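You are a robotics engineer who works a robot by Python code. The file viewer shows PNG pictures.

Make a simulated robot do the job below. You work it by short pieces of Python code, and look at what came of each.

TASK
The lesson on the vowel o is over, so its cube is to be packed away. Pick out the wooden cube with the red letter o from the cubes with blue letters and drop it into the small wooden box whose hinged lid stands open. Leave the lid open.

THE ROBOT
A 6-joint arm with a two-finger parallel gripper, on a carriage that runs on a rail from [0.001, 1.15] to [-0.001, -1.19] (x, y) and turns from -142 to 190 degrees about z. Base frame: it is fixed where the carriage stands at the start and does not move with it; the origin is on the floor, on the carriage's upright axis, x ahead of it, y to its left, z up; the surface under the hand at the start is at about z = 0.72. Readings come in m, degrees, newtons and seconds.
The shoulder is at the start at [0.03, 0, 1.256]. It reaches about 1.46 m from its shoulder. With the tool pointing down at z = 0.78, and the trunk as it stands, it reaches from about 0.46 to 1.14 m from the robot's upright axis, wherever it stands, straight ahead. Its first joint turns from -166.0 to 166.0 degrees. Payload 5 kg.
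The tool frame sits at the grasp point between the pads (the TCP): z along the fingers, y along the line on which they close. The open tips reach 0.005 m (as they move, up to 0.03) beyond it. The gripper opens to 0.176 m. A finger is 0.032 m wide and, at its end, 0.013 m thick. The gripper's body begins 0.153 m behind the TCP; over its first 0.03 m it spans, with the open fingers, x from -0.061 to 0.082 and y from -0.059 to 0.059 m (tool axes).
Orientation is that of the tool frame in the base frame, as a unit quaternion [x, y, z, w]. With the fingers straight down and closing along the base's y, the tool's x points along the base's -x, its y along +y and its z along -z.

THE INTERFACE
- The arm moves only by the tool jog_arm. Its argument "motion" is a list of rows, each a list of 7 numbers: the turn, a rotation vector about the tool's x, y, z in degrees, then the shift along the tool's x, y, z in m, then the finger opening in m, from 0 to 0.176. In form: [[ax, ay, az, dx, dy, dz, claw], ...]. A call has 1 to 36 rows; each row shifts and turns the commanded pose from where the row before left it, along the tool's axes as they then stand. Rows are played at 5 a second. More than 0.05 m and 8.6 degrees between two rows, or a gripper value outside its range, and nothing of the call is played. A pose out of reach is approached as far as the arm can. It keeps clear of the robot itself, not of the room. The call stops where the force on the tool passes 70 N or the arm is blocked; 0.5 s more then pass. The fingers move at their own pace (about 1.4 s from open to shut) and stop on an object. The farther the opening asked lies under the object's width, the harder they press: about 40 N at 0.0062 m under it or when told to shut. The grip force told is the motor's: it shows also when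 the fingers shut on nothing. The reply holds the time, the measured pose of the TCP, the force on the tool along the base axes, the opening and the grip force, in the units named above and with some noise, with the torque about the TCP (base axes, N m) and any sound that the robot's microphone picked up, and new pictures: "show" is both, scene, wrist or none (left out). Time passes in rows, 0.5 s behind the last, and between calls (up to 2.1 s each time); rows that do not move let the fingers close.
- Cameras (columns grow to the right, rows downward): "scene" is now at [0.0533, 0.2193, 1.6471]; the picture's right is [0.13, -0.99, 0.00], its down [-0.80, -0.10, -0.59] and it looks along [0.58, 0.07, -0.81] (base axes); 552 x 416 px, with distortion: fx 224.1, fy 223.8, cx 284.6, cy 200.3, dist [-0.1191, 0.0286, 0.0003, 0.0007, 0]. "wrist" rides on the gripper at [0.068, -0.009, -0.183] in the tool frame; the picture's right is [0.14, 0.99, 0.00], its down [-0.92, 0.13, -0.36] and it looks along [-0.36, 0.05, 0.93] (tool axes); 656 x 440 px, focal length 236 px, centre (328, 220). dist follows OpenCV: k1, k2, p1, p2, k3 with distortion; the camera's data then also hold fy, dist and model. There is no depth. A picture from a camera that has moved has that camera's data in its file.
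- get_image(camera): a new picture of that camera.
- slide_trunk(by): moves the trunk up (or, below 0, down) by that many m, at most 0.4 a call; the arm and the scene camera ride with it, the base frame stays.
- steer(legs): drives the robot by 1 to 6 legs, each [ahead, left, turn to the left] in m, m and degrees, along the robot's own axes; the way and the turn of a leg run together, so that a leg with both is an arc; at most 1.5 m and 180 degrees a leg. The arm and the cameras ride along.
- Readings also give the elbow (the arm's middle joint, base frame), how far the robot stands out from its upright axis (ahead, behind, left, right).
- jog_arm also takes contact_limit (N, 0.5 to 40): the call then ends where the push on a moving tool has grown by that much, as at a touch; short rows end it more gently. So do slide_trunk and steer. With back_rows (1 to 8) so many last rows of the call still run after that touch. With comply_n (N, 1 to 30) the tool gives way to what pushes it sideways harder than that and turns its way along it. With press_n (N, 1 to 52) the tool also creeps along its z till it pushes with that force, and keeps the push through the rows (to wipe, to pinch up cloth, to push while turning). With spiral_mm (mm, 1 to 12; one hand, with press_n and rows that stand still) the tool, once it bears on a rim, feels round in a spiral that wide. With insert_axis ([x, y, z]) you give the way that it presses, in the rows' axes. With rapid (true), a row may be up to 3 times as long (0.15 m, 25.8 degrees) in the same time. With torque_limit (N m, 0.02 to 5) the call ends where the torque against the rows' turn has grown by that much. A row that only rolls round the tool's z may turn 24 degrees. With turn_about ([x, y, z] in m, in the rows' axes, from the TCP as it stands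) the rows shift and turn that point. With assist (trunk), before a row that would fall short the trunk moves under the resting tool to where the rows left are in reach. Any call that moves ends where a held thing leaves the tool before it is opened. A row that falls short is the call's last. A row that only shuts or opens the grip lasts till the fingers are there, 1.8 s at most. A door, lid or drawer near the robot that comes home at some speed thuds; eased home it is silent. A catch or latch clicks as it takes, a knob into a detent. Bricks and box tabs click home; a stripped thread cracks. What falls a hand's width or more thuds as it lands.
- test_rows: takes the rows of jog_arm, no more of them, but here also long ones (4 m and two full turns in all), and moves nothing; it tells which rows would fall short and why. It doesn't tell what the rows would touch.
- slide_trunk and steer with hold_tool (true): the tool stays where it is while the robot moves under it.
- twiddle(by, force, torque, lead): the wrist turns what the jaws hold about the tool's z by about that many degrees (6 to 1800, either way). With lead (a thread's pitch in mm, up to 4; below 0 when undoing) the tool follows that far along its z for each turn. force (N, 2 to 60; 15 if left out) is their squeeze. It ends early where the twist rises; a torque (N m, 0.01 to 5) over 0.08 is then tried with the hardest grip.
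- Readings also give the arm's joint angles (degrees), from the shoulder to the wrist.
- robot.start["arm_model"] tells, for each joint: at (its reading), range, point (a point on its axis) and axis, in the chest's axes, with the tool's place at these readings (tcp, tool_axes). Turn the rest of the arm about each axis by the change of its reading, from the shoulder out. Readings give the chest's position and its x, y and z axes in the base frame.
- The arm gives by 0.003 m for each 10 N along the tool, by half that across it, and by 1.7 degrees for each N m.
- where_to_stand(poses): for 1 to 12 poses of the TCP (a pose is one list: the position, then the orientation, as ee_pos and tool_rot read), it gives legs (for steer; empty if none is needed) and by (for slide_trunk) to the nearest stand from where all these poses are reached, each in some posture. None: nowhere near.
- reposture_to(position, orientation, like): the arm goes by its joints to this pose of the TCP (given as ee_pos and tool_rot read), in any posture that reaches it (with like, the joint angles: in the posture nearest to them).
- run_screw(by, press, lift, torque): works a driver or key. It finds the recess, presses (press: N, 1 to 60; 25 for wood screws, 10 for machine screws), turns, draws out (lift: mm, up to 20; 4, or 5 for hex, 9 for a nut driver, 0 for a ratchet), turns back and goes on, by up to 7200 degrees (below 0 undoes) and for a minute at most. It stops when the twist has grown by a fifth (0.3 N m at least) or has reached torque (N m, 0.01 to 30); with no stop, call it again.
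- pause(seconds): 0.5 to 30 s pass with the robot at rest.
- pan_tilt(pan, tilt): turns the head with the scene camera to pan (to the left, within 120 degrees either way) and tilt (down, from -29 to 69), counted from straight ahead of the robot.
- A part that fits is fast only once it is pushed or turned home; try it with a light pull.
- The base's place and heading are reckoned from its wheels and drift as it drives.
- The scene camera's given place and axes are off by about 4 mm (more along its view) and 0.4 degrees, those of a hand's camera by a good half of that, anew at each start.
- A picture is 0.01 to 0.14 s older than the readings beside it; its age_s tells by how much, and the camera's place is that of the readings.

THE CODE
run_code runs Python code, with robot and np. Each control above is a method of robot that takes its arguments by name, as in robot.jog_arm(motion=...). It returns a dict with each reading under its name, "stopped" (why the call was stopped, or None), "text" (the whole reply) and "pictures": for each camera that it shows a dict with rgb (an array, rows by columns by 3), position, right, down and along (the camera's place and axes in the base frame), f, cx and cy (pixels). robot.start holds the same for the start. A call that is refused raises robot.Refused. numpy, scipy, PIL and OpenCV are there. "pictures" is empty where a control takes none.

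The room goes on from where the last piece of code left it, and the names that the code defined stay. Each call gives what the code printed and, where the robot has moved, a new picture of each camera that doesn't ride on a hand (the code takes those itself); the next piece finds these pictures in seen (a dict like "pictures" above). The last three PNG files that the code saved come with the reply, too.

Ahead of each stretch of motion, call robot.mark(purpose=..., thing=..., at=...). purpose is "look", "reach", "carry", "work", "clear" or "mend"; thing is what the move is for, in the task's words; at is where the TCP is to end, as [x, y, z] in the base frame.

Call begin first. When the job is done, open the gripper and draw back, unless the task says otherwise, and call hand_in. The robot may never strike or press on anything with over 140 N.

Request:
begin()

```text
The code runs in /workdir/runs/start0.
time_s: 0.0
ee_pos: [0.6343, -0.251, 1.0476]
tool_rot: [-0.001, 1.0, 0.0, 0.0]
ft_force: [0.2, -0.9, 0.9]
wrist_torque: [0.04, -0.03, -0.01]
opening: 0.1759
grip_force: 0.1
joint angles: [22.6, 33.2, 0.0, 118.7, 0.0, 28.1, -22.6]
elbow: [0.3931, -0.15, 1.7749]
trunk travel left (down, up): [-0.223, 0.127]
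robot x, y, heading: [0.0002, 0.0019, 0.2]
stands out: [0.704, 0.247, 1.38, 1.42]
chest position: [-0.0007, 0.0014, 1.2565]
chest axes: [[1.0, 0.0, 0.0], [0.0, 1.0, 0.0], [0.0, 0.0, 1.0]]
head pan, tilt: [7.2, 54.0]
at 0 s; pictures: scene
```

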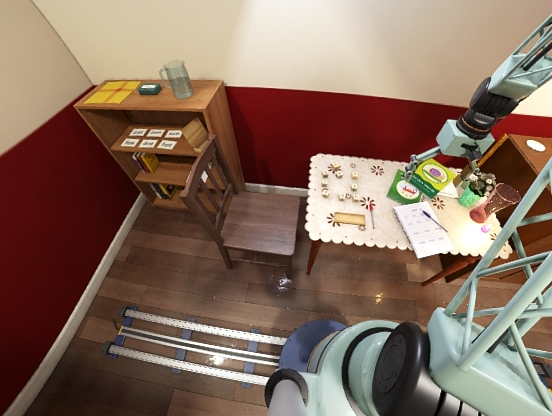

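```python
from PIL import Image
import cv2
print(robot.start.keys())
print(robot.start['arm_model'])
s=robot.get_image(camera='scene'); w=robot.get_image(camera='wrist')
print(s.keys())
print(s['text'])
ps=s['pictures']['scene']; pw=w['pictures']['wrist']
print({k:v for k,v in ps.items() if k!='rgb'}); print({k:v for k,v in pw.items() if k!='rgb'})
def crop(p,x0,y0,x1,y1,sc,name):
    im=Image.fromarray(p['rgb'][y0:y1,x0:x1]).resize(((x1-x0)*sc,(y1-y0)*sc),Image.LANCZOS); im.save(name)
crop(ps,290,130,530,280,5,'a.png')
crop(pw,0,0,656,440,2,'b.png')
```

```text
dict_keys(['stopped', 'text', 'time_s', 'ee_pos', 'tool_rot', 'ft_force', 'wrist_torque', 'opening', 'grip_force', 'joint angles', 'elbow', 'trunk travel left (down, up)', 'robot x, y, heading', 'stands out', 'chest position', 'chest axes', 'head pan, tilt', 'pictures', 'arm_model'])
{'at': [22.61, 33.22, 0.0, 118.69, 0.0, 28.08, -22.61], 'range': [[-164.0, 164.0], [-84.0, 118.0], [0.0, 0.0], [2.0, 147.0], [-164.0, 164.0], [-115.0, 115.0], [-172.0, 172.0]], 'point': [[0.03, 0.0, -0.178], [0.03, 0.0, 0.0], [0.1286, -0.041, 0.163], [0.3933, -0.1513, 0.5188], [0.4954, -0.1938, 0.4071], [0.6345, -0.2517, 0.1249], [0.6345, -0.2517, 0.0549]], 'axis': [[0.0, 0.0, -1.0], [0.3844, 0.9232, 0.0], [0.0, 0.0, 0.0], [0.3844, 0.9232, 0.0], [0.4346, -0.181, -0.8822], [0.3843, 0.9232, 0.0], [0.0, 0.0, -1.0]], 'slides': [False, False, False, False, False, False, False], 'tcp': [0.6345, -0.2517, -0.2081], 'tool_axes': [[-1.0, -0.0001, 0.0], [-0.0001, 1.0, 0.0], [0.0, 0.0, -1.0]]}
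dict_keys(['stopped', 'text', 'taken', 'pictures'])
taken
{'position': array([0.0533, 0.2193, 1.6471]), 'right': array([ 0.1251, -0.9921,  0.    ]), 'down': array([-0.8026, -0.1012, -0.5879]), 'along': array([ 0.5833,  0.0735, -0.8089]), 'f': 224.1, 'cx': 284.6, 'cy': 200.3, 'fy': 223.8, 'dist': array([-0.1191,  0.0286,  0.0003,  0.0007,  0.    ]), 'model': 'radial', 'age_s': 0.024}
{'position': array([ 0.5669, -0.2612,  1.231 ]), 'right': array([-1.391e-01,  9.903e-01,  1.000e-04]), 'down': array([0.9232, 0.1296, 0.3618]), 'along': array([ 0.3583,  0.0505, -0.9322]), 'f': 236.0, 'cx': 328.0, 'cy': 220.0, 'age_s': 0.02}
at 0 s; pictures: a.png, b.png
```

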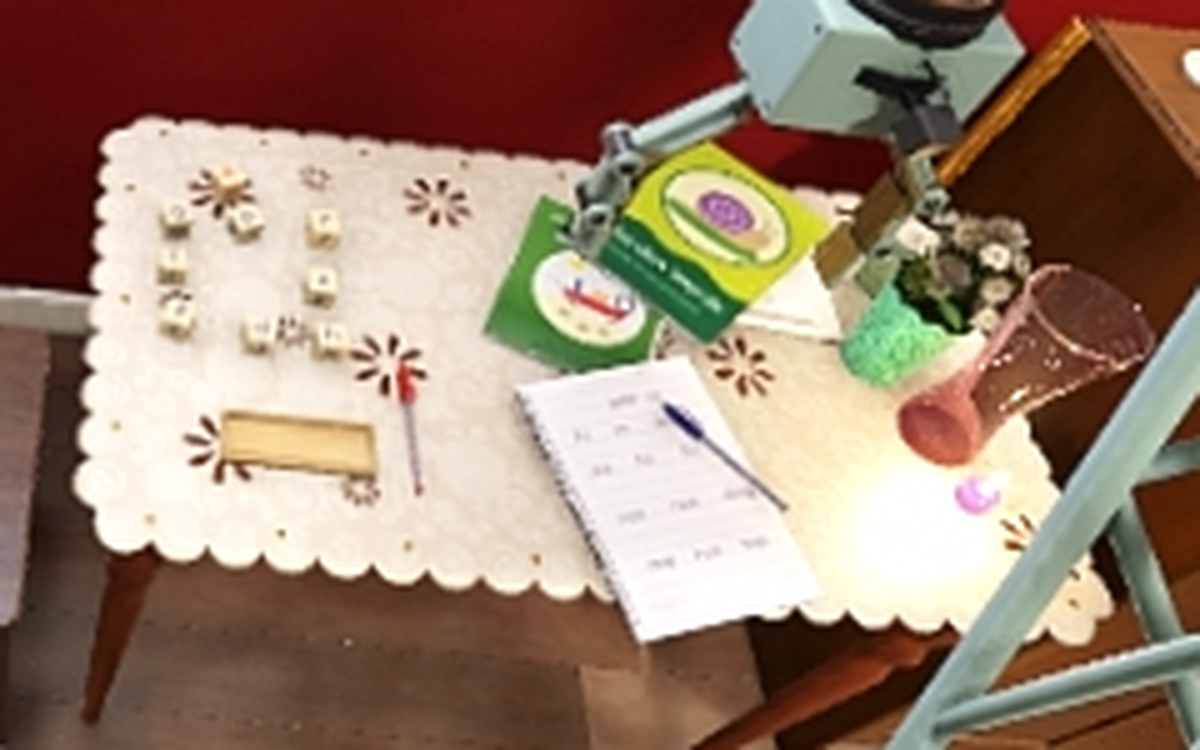

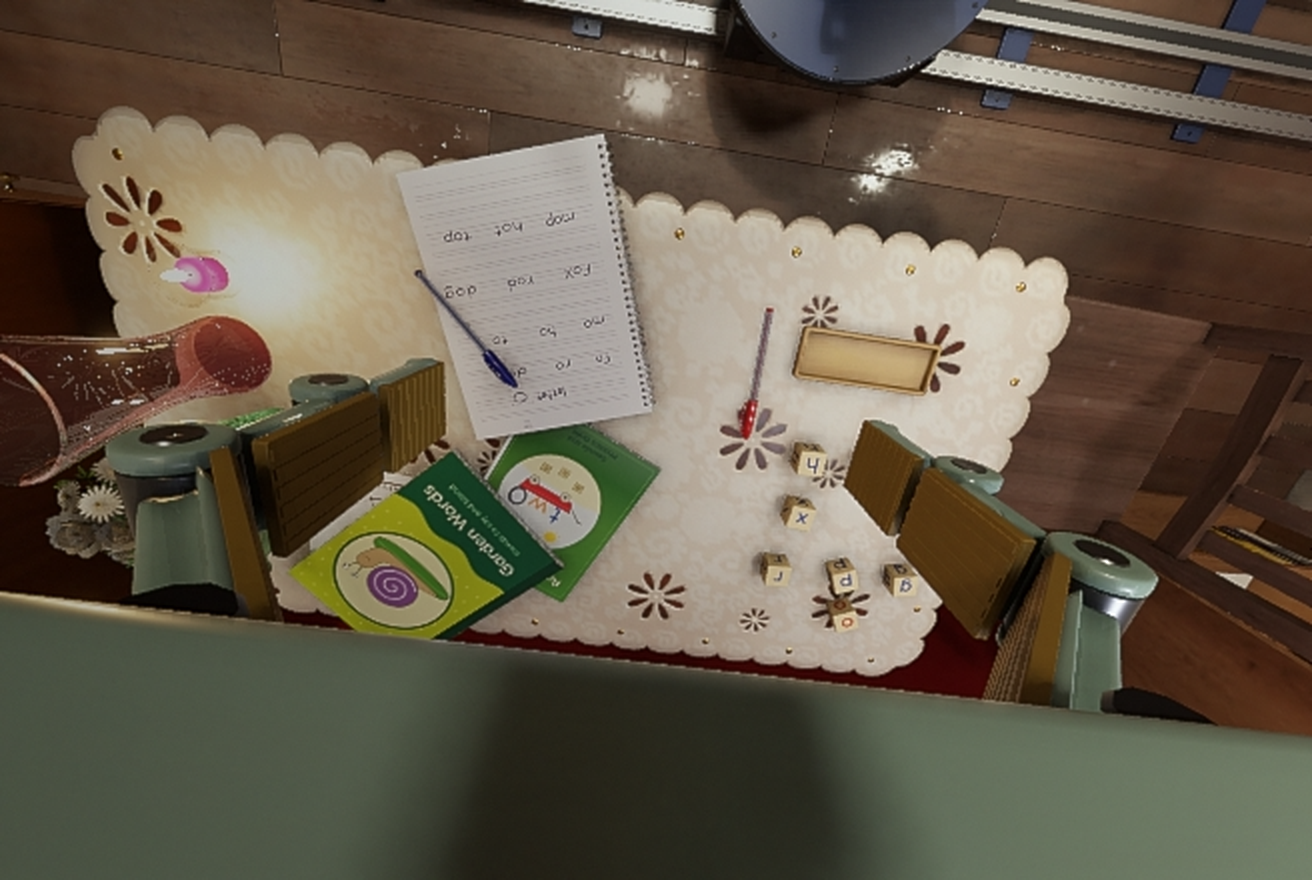

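```python
def avg(cam,n=6):
    ims=[]
    for i in range(n):
        p=robot.get_image(camera=cam)['pictures'][cam]; ims.append(p['rgb'].astype(float))
    p=dict(p); p['rgb']=np.mean(ims,0).round().astype(np.uint8); return p
ps=avg('scene'); pw=avg('wrist')
ps0,pw0=ps,pw
crop(ps,420,130,520,230,10,'a.png')
crop(pw,360,200,480,330,8,'b.png')
crop(ps,0,0,552,416,2,'c.png')
```

```text
at 0 s; pictures: a.png, b.png, c.png
```

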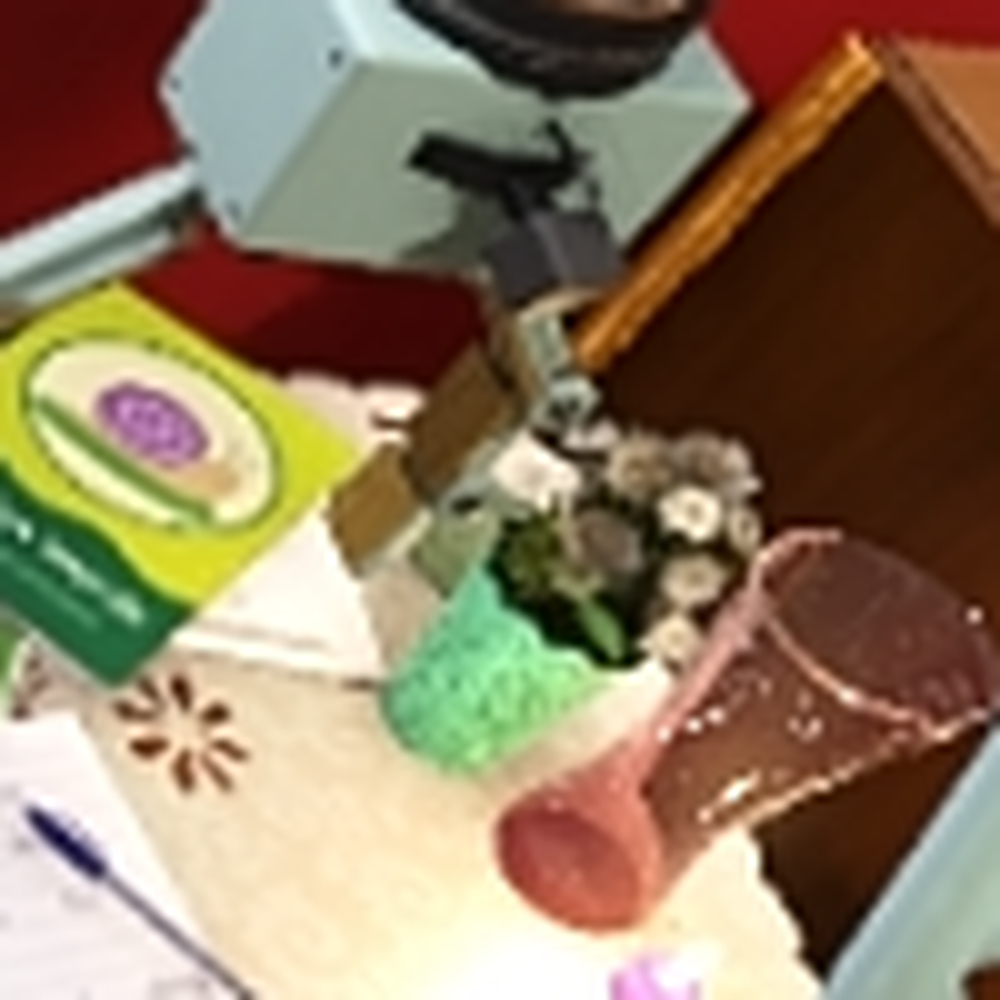

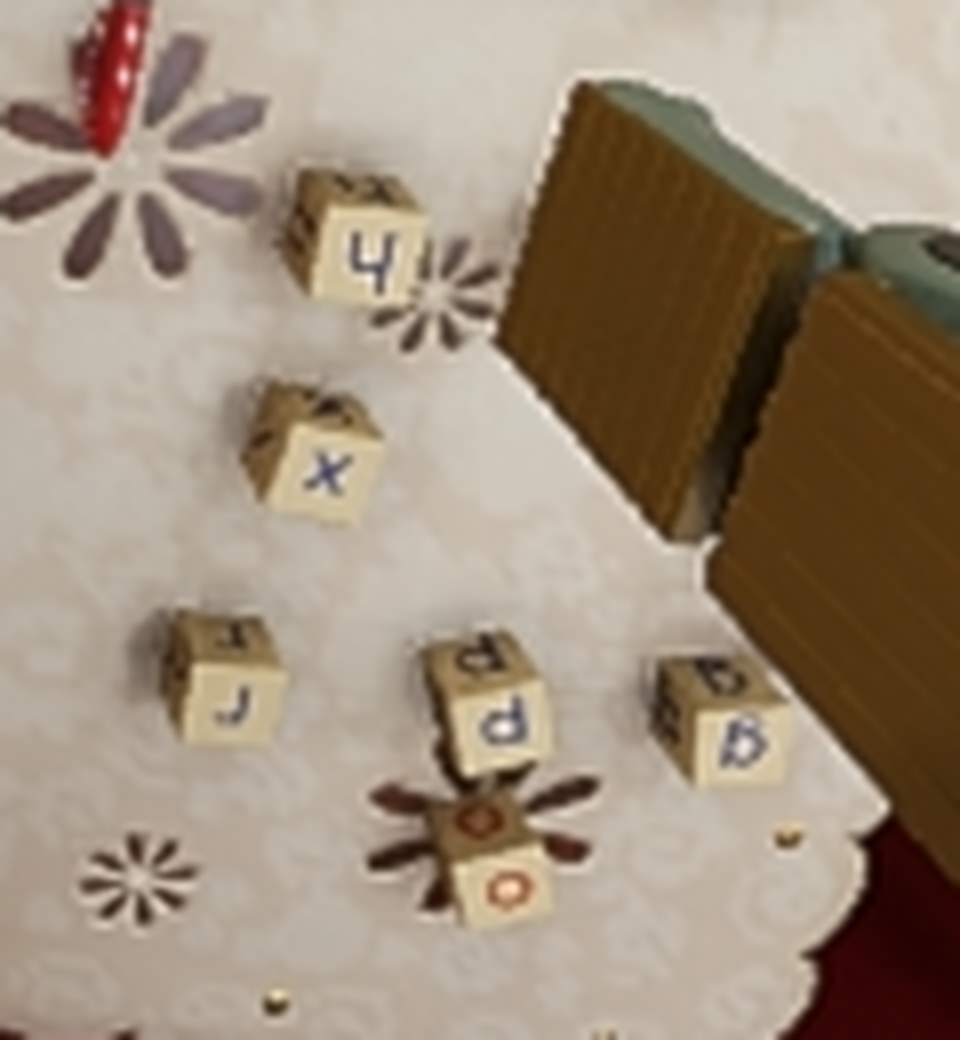

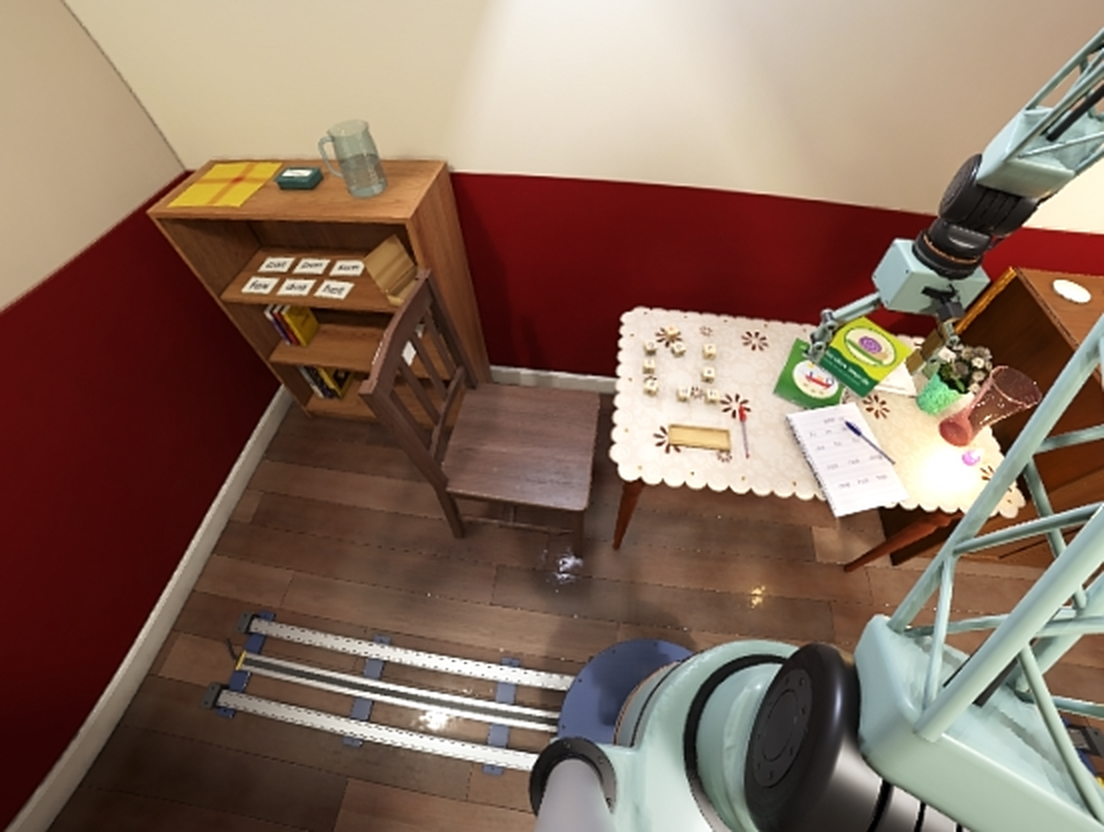

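```python
crop(ps,150,80,250,190,10,'a.png')
crop(ps,60,50,270,280,5,'b.png')
```

```text
at 0 s; pictures: a.png, b.png
```

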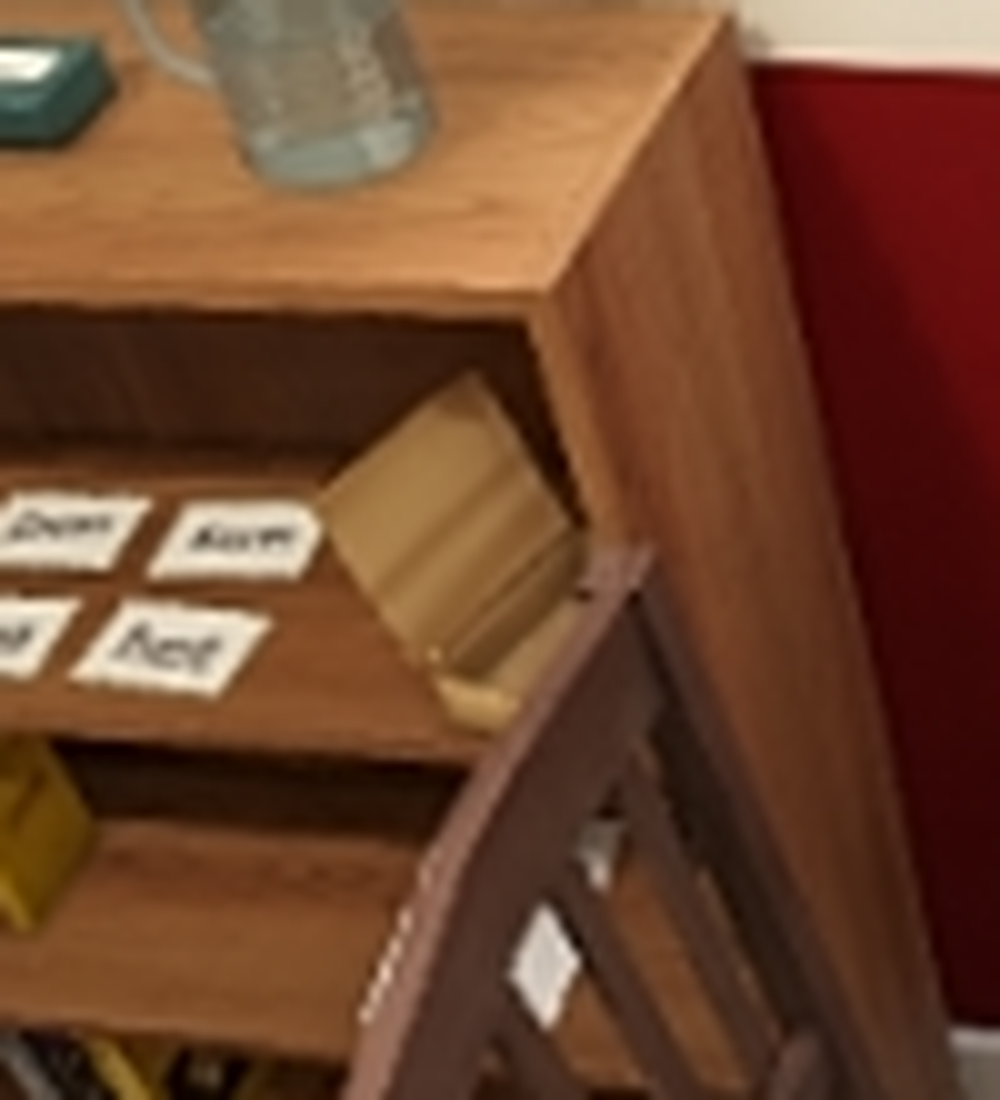

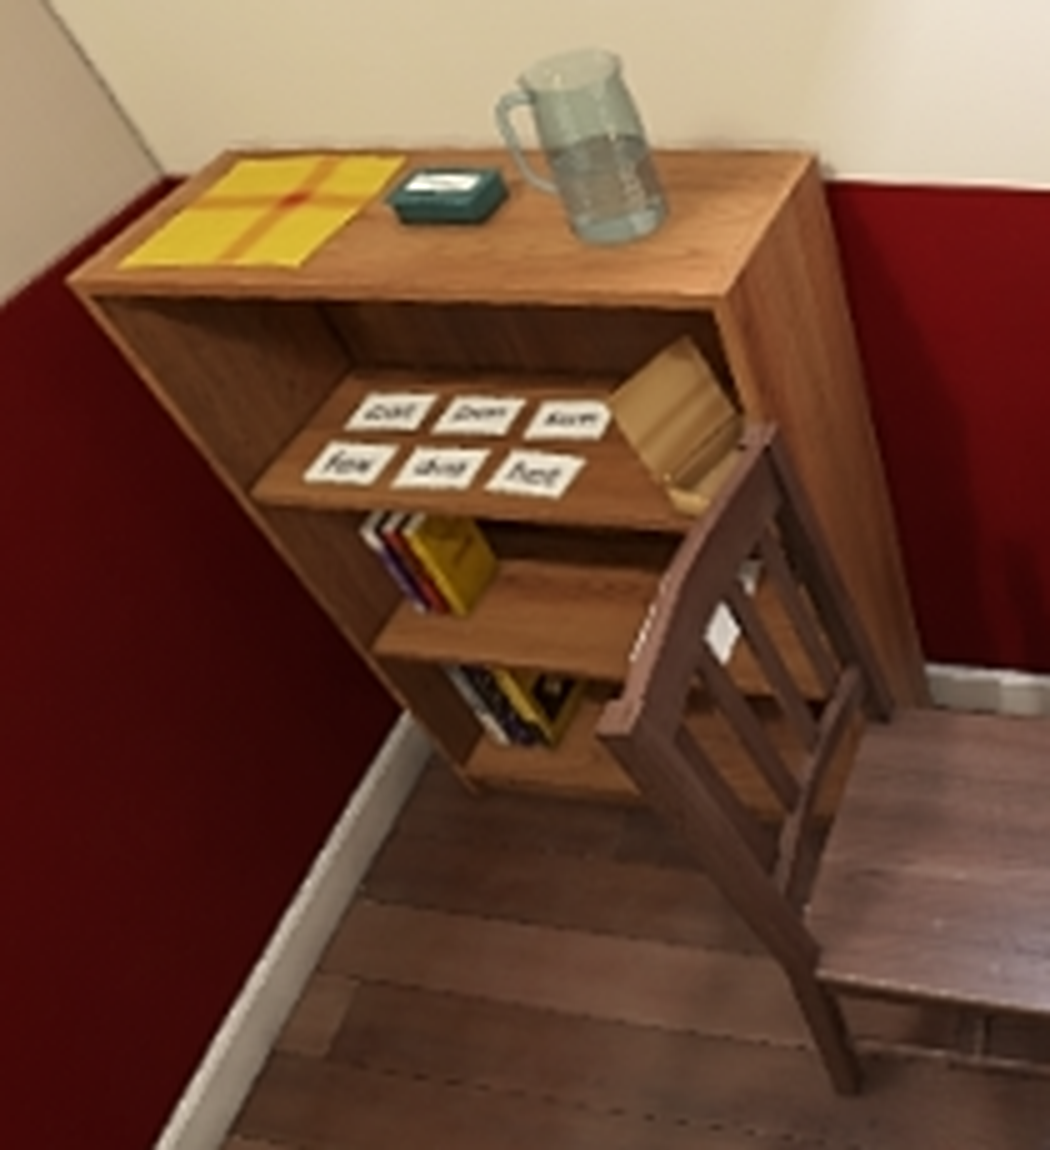

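```python
from scipy.spatial.transform import Rotation as Rot
np.set_printoptions(precision=4,suppress=True)
def ray(p,u,v):
    fy=p.get('fy',p['f'])
    if 'dist' in p:
        K=np.array([[p['f'],0,p['cx']],[0,fy,p['cy']],[0,0,1]])
        x,y=cv2.undistortPointsIter(np.array([[[u,v]]],float),K,np.array(p['dist']),None,None,(3,100,1e-9))[0,0]
    else: x,y=(u-p['cx'])/p['f'],(v-p['cy'])/fy
    d=np.array(p['along'])+x*np.array(p['right'])+y*np.array(p['down'])
    return np.array(p['position']),d/np.linalg.norm(d)
def proj(p,P):
    P=np.atleast_2d(P)-p['position']; z=P@p['along']; x=P@p['right']/z; y=P@p['down']/z
    if 'dist' in p:
        k1,k2,p1,p2,k3=p['dist']; r2=x*x+y*y; c=1+k1*r2+k2*r2**2+k3*r2**3
        x,y=x*c+2*p1*x*y+p2*(r2+2*x*x), y*c+p1*(r2+2*y*y)+2*p2*x*y
    return np.c_[p['cx']+p['f']*x,p['cy']+p.get('fy',p['f'])*y]
def onp(p,u,v,val,ax=2):
    o,d=ray(p,u,v); return o+d*(val-o[ax])/d[ax]
def tri(*obs):
    A=np.zeros((3,3)); b=np.zeros(3); rs=[ray(*o) for o in obs]
    for o,d in rs:
        M=np.eye(3)-np.outer(d,d); A+=M; b+=M@o
    X=np.linalg.solve(A,b)
    return X,[round(float(np.linalg.norm(np.cross(X-o,d))),4) for o,d in rs]
def uv(x,y,x0,y0,sc): return (x0+x/sc-0.5,y0+y/sc-0.5)
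crop(ps,310,155,380,235,14,'a.png')
B=lambda x,y: uv(x,y,60,50,5)
print('floor left front',onp(ps,*B(478,795),0))
print('floor right back',onp(ps,*B(932,705),0))
print('chair leg',onp(ps,*B(850,1092),0))
for z in (1.0,1.05,1.1,1.15,1.2):
    print(z,[onp(ps,*B(*q),z) for q in [(68,280),(725,293),(815,152),(228,150)]])
```

```text
floor left front [0.9992 1.5416 0.    ]
floor right back [ 1.3089  0.7452 -0.    ]
chair leg [0.561  0.7035 0.    ]
1.0 [array([1.0731, 1.6585, 1.    ]), array([1.0745, 0.782 , 1.    ]), array([1.4052, 0.7855, 1.    ]), array([1.4081, 1.6668, 1.    ])]
1.05 [array([0.9943, 1.5473, 1.05  ]), array([0.9956, 0.7385, 1.05  ]), array([1.3008, 0.7418, 1.05  ]), array([1.3034, 1.5549, 1.05  ])]
1.1 [array([0.9155, 1.4361, 1.1   ]), array([0.9167, 0.695 , 1.1   ]), array([1.1963, 0.698 , 1.1   ]), array([1.1987, 1.4431, 1.1   ])]
1.15 [array([0.8367, 1.3249, 1.15  ]), array([0.8378, 0.6515, 1.15  ]), array([1.0919, 0.6543, 1.15  ]), array([1.094 , 1.3312, 1.15  ])]
1.2 [array([0.7579, 1.2137, 1.2   ]), array([0.7589, 0.6081, 1.2   ]), array([0.9874, 0.6105, 1.2   ]), array([0.9894, 1.2194, 1.2   ])]
at 0 s; pictures: a.png
```

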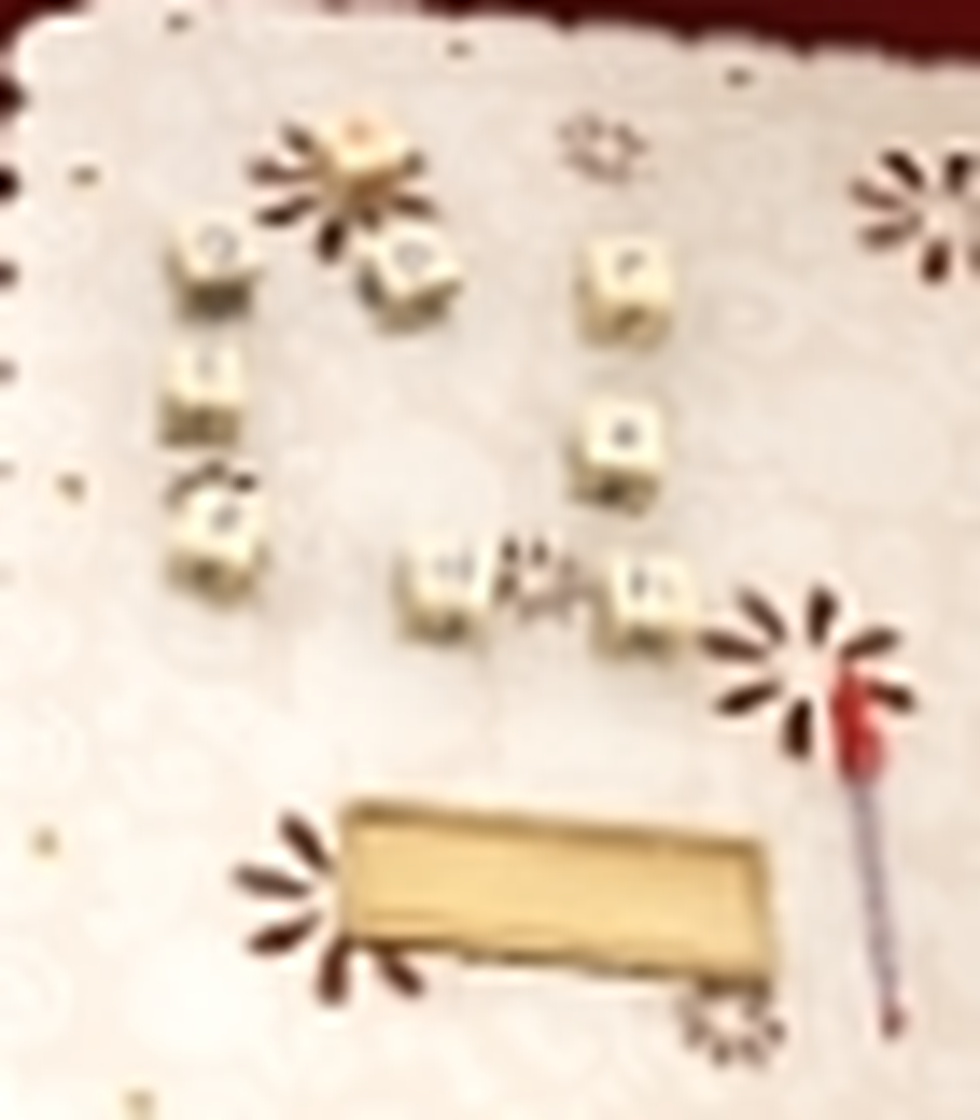

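```python
print('shelf LF',onp(ps,*B(252,492),0.997,0), 'shelf front', onp(ps,*B(600,520),0.997,0))
print('shelf2 LF',onp(ps,*B(373,650),0.997,0))
print('top underside',onp(ps,*B(95,297),0.997,0),onp(ps,*B(712,310),0.997,0))
A=lambda x,y: uv(x,y,310,155,14); W=lambda x,y: uv(x,y,360,200,8)
for n,a,b in [('o',(358,135),(508,888)),('p',(410,258),(502,722)),('g',(215,245),(743,742)),('r',(628,266),(232,706)),('x',(622,433),(326,472)),('h',(645,583),(372,260)),('stud',(458,48),(277,1003)),('stud',(85,175),(789,838)),('flower',(600,147),(140,880))]:
    print(n,tri((ps,*A(*a)),(pw,*W(*b))))
for z in (0.745,0.75):
    q=np.array([onp(pw,*W(*b),z) for b in [(449,857),(541,838),(558,910),(472,930)]]); print(q,q.mean(0),np.linalg.norm(q-np.roll(q,1,0),axis=1))
C=lambda x,y: uv(x,y,150,80,10)
for z in (0.85,0.9,0.95):
    print('chair top',z,[onp(ps,*B(*q),z) for q in [(612,710),(765,425)]])
print('seat',[onp(ps,*uv(*q,0,0,2),0.45) for q in [(447,487),(587,505),(599,395),(477,384)]])
for z in (0.70,0.75,0.8,0.85):
    print('box',z,[onp(ps,*C(*q),z) for q in [(318,500),(475,370),(440,675),(585,530),(455,720),(500,730)]])
```

```text
shelf LF [0.997  1.5177 0.7334] shelf front [0.997  1.0005 0.7228]
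shelf2 LF [0.997  1.5174 0.4111]
top underside [0.997  1.5314 1.0272] [0.997  0.7589 1.029 ]
o (array([0.9778, 0.0481, 0.7476]), [0.0086, 0.0086])
p (array([0.9139, 0.0279, 0.7469]), [0.008, 0.008])
g (array([0.91  , 0.1045, 0.7478]), [0.0078, 0.0078])
r (array([ 0.9191, -0.0578,  0.7487]), [0.0085, 0.0085])
x (array([ 0.8317, -0.0503,  0.7507]), [0.0079, 0.0079])
h (array([ 0.7623, -0.0549,  0.7511]), [0.007, 0.007])
stud (array([ 1.0641, -0.0005,  0.7195]), [0.0099, 0.0099])
stud (array([0.9672, 0.1548, 0.7199]), [0.0093, 0.0093])
flower (array([ 1.0177, -0.0597,  0.7164]), [0.0085, 0.0085])
[[0.9594 0.022  0.745 ]
 [0.9479 0.0491 0.745 ]
 [0.9754 0.0631 0.745 ]
 [0.9874 0.0376 0.745 ]] [0.9675 0.0429 0.745 ] [0.0321 0.0295 0.0309 0.0282]
[[0.9553 0.0191 0.75  ]
 [0.9439 0.0459 0.75  ]
 [0.9712 0.0597 0.75  ]
 [0.9831 0.0345 0.75  ]] [0.9634 0.0398 0.75  ] [0.0318 0.0292 0.0306 0.0279]
chair top 0.85 [array([0.6187, 0.7721, 0.85  ]), array([1.0419, 0.7628, 0.85  ])]
chair top 0.9 [array([0.5832, 0.7374, 0.9   ]), array([0.9799, 0.7287, 0.9   ])]
chair top 0.95 [array([0.5477, 0.7027, 0.95  ]), array([0.9179, 0.6947, 0.95  ])]
seat [array([0.5635, 0.6481, 0.45  ]), array([0.5615, 0.2352, 0.45  ]), array([0.9556, 0.2361, 0.45  ]), array([0.9506, 0.6536, 0.45  ])]
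box 0.7 [array([1.2647, 1.1153, 0.7   ]), array([1.4304, 1.0596, 0.7   ]), array([1.0896, 0.95  , 0.7   ]), array([1.2468, 0.9047, 0.7   ]), array([1.0483, 0.923 , 0.7   ]), array([1.042 , 0.8896, 0.7   ])]
box 0.75 [array([1.2008, 1.068 , 0.75  ]), array([1.3577, 1.0152, 0.75  ]), array([1.0348, 0.9114, 0.75  ]), array([1.1838, 0.8685, 0.75  ]), array([0.9958, 0.8859, 0.75  ]), array([0.9898, 0.8542, 0.75  ])]
box 0.8 [array([1.1368, 1.0207, 0.8   ]), array([1.285 , 0.9708, 0.8   ]), array([0.9801, 0.8728, 0.8   ]), array([1.1207, 0.8323, 0.8   ]), array([0.9432, 0.8487, 0.8   ]), array([0.9376, 0.8188, 0.8   ])]
box 0.85 [array([1.0728, 0.9734, 0.85  ]), array([1.2123, 0.9265, 0.85  ]), array([0.9254, 0.8342, 0.85  ]), array([1.0577, 0.7961, 0.85  ]), array([0.8907, 0.8116, 0.85  ]), array([0.8854, 0.7834, 0.85  ])]
at 0 s; pictures: none, as the robot has not moved
```

```python
from scipy.spatial.transform import Slerp
def ori(yaw,tilt,roll=0):
    return Rot.from_euler('z',yaw,degrees=True)*Rot.from_euler('y',-tilt,degrees=True)*Rot.from_quat([0,1,0,0])*Rot.from_euler('z',roll,degrees=True)
def rows_from(p0,R0,poses):
    rows=[];p,R=np.array(p0,float),R0
    for q,Q,g in poses:
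        rows.append([*map(float,(R.inv()*Q).as_rotvec(degrees=True)),*map(float,R.inv().apply(q-p)),float(g)]); p,R=np.array(q),Q
    return rows
def ease(n):
    t=np.arange(1,n+1)/n; return 0.35*t+0.65*(3*t*t-2*t**3)
def bez(P,t):
    P=[np.array(x,float) for x in P]
    while len(P)>1: P=[a*(1-t)+b*t for a,b in zip(P,P[1:])]
    return P[0]
def path(P,R0,R1,g0,g1,n,rw=(0,1),gw=(0,1)):
    S=Slerp([0,1],Rot.concatenate([R0,R1])); out=[]
    for s in ease(n):
        a=np.clip((s-rw[0])/(rw[1]-rw[0]),0,1); b=np.clip((s-gw[0])/(gw[1]-gw[0]),0,1)
        out.append((bez(P,s),S(a),g0+(g1-g0)*b))
    return out
def chk(rows):
    r=np.array(rows); print(len(r),'rows; max turn',np.linalg.norm(r[:,:3],axis=1).max().round(2),'max shift',np.linalg.norm(r[:,3:6],axis=1).max().round(4))
def toolpic(p,r):
    R=Rot.from_quat(r['tool_rot']); q=dict(p); q['position']=R.inv().apply(p['position']-np.array(r['ee_pos']))
    for k in('right','down','along'): q[k]=R.inv().apply(p[k])
    return q
pt=toolpic(pw,robot.start)
print('pad tips R',onp(pt,*W(578,82),0.088,1),onp(pt,*W(493,342),0.088,1),'pad root',onp(pt,*W(812,238),0.088,1),onp(pt,*W(668,540),0.088,1))
cur_p=np.array(robot.start['ee_pos']); cur_R=Rot.from_quat(robot.start['tool_rot'])
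Rg=ori(25,20); zt=Rg.apply([0,0,1]); print(zt)
cube=np.array([0.969,0.044,0.734])
pre=cube-zt*(0.022+0.10); print(pre)
poses=path([cur_p,pre-zt*0.12,pre],cur_R,Rg,0.176,0.06,16,rw=(0,0.9),gw=(0,0.8))
rows=rows_from(cur_p,cur_R,poses); chk(rows)
print(robot.test_rows(motion=rows)['text'])
Rb=ori(-16,48)
print(robot.where_to_stand(poses=[[1.07,0.83,0.80,*Rb.as_quat()],[0.85,0.9,1.05,*Rb.as_quat()]])['text'])
```

```text
pad tips R [0.0147 0.088  0.0104] [-0.0174  0.088   0.0111] pad root [ 0.0167  0.088  -0.0366] [-0.0162  0.088  -0.0322]
[ 0.31    0.1445 -0.9397]
[0.9312 0.0264 0.8486]
16 rows; max turn 2.92 max shift 0.0438
every row is in reach
legs: [[0.0004, 0.5242, 0.0]]
by: -0.1
at 0 s; pictures: scene
```

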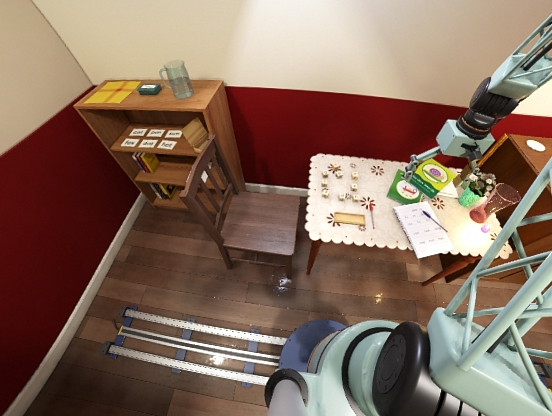

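```python
robot.mark(purpose='reach',thing='wooden cube with the red letter o',at=[float(x) for x in cube-zt*0.022])
r=robot.jog_arm(motion=rows); print(r['text'])
cur_p,cur_R=poses[-1][0],poses[-1][1]
print(cur_p,cur_R.as_quat())
pw1=avg('wrist'); r1=r
crop(pw1,0,0,656,440,2,'a.png'); crop(pw1,258,130,398,270,7,'b.png')
```

```text
time_s: 3.7
ee_pos: [0.9305, 0.0258, 0.8495]
tool_rot: [-0.212, 0.962, 0.036, 0.168]
ft_force: [-0.9, -1.1, 0.3]
wrist_torque: [0.0, -0.02, 0.01]
opening: 0.06
grip_force: 0.1
joint angles: [1.5, 56.8, 0.0, 99.4, 54.8, 10.4, -79.3]
elbow: [0.5984, -0.0156, 1.5762]
joints allow a turn about the tool's z of: [260.0, -90.0]
trunk travel left (down, up): [-0.223, 0.127]
robot x, y, heading: [0.0002, 0.0019, 0.2]
stands out: [0.972, 0.247, 1.38, 1.42]
chest position: [-0.0009, 0.0014, 1.2566]
chest axes: [[1.0, 0.0, 0.0002], [0.0, 1.0, 0.0], [-0.0002, 0.0, 1.0]]
head pan, tilt: [7.2, 54.0]
[0.9312 0.0264 0.8486] [-0.2132  0.9615  0.0376  0.1695]
at 4 s; pictures: scene, a.png, b.png
```

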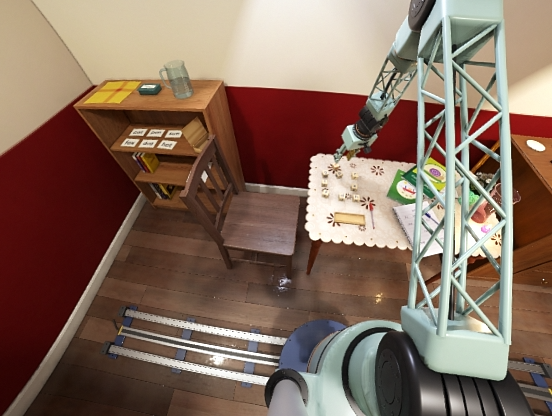

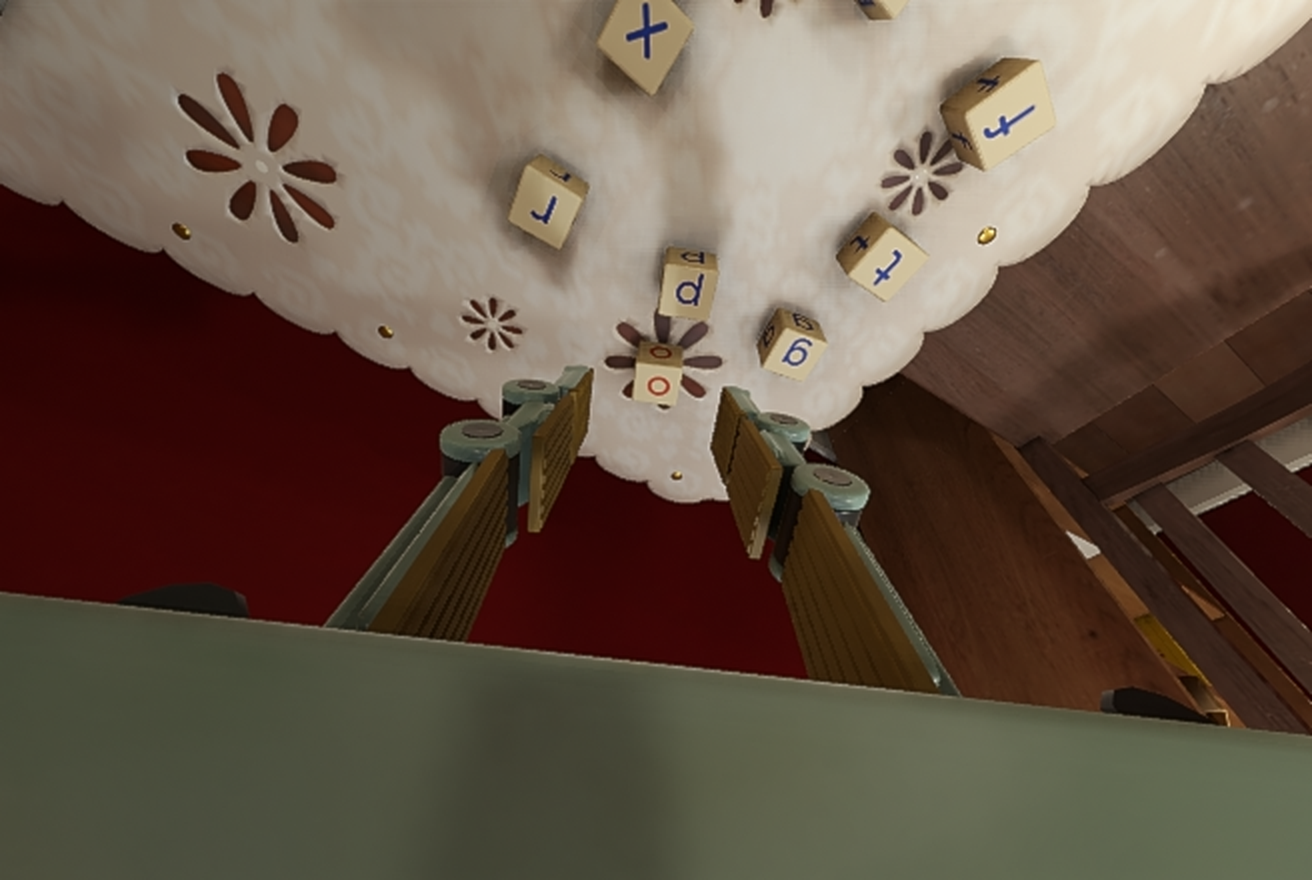

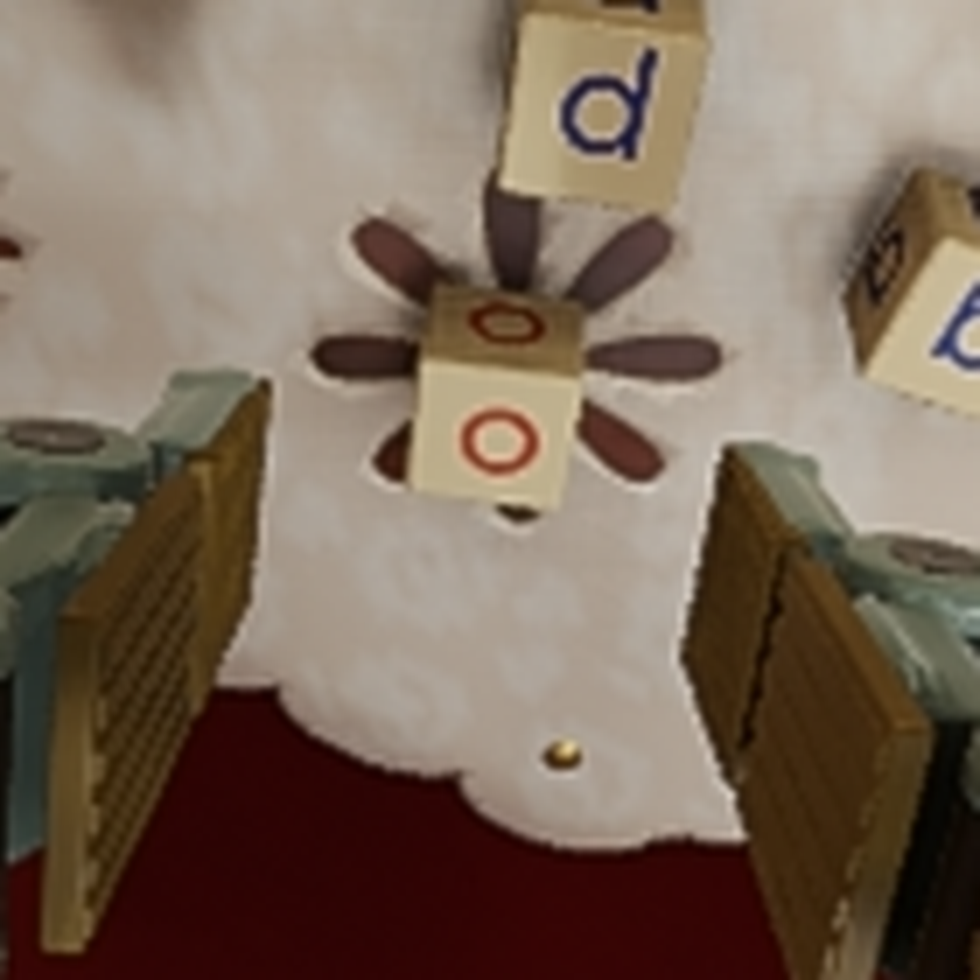

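```python
W1=lambda x,y: uv(x,y,258,130,7); F=lambda x,y: uv(x,y,0,0,2)
for n,a,b in [('o',W1(499,441),(508,888)),('o side',W1(506,324),(479,820)),('r',F(544,210),(232,706)),('x',F(647,31),(326,472)),('stud',F(386,331),(277,1003)),('flower',F(492,323),(140,880))]:
    print(n,tri((pw1,*a),(pw0,*W(*b))))
for z in (0.745,0.75):
    q=np.array([onp(pw1,*W1(*b),z) for b in [(418,358),(582,375),(561,511),(408,490)]]); print(q,q.mean(0),np.linalg.norm(q-np.roll(q,1,0),axis=1))
    e=(q[1]-q[0])+(q[2]-q[3]); e2=(q[3]-q[0])+(q[2]-q[1]); print(np.degrees(np.arctan2(e[1],e[0]))-90,np.degrees(np.arctan2(e2[1],e2[0])))
    print('bottom',onp(pw1,*W1(434,284),z-0.03),onp(pw1,*W1(580,303),z-0.03))
pt=toolpic(pw1,r1)
print('R',onp(pt,*W1(725,445),0.03,1),onp(pt,*W1(680,655),0.03,1),onp(pt,*W1(890,735),0.03,1))
print('L',onp(pt,*W1(272,381),-0.03,1),onp(pt,*W1(252,598),-0.03,1),onp(pt,*W1(100,618),-0.03,1),onp(pt,*W1(82,950),-0.03,1))
print('R x',onp(pt,*W1(725,445),0.016,0),onp(pt,*W1(680,655),-0.016,0),'L x',onp(pt,*W1(272,381),0.016,0),onp(pt,*W1(252,598),-0.016,0))
```

```text
o (array([0.9773, 0.0488, 0.7368]), [0.0017, 0.0017])
o side (array([0.9631, 0.0404, 0.7219]), [0.0016, 0.0016])
r (array([ 0.9162, -0.0598,  0.741 ]), [0.0017, 0.0017])
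x (array([ 0.8293, -0.0514,  0.741 ]), [0.0009, 0.0009])
stud (array([ 0.9245, -0.0762,  0.8643]), [0.0079, 0.0079])
flower (array([ 1.0092, -0.0637,  0.7161]), [0.0017, 0.0017])
[[0.9671 0.0238 0.745 ]
 [0.9537 0.0501 0.745 ]
 [0.9809 0.0638 0.745 ]
 [0.9932 0.037  0.745 ]] [0.9737 0.0436 0.745 ] [0.0292 0.0295 0.0305 0.0295]
25.885991150307717 26.76474343167305
bottom [0.9683 0.0251 0.715 ] [0.956  0.0509 0.715 ]
[[0.9643 0.0226 0.75  ]
 [0.9511 0.0483 0.75  ]
 [0.9778 0.0618 0.75  ]
 [0.9899 0.0355 0.75  ]] [0.9708 0.0421 0.75  ] [0.0286 0.0289 0.0299 0.0289]
25.885991150307746 26.764743431672997
bottom [0.9657 0.024  0.72  ] [0.9536 0.0493 0.72  ]
R [0.0106 0.03   0.0512] [-0.0243  0.03    0.0549] [ 0.0126  0.03   -0.0546]
L [ 0.0256 -0.03   -0.0107] [ 0.0009 -0.03   -0.0109] [ 0.03   -0.03   -0.0939] [ 0.0073 -0.03   -0.0937]
R x [0.016  0.0259 0.0285] [-0.016   0.0262  0.0331] L x [ 0.016  -0.0342  0.0298] [-0.016  -0.0346  0.0337]
at 4 s; pictures: none, as the robot has not moved
```

```python
crop(pw0,140,160,240,290,8,'a.png'); crop(pw1,170,20,420,200,5,'b.png'); crop(pw0,290,260,480,345,7,'c.png')
```

```text
at 4 s; pictures: a.png, b.png, c.png
```

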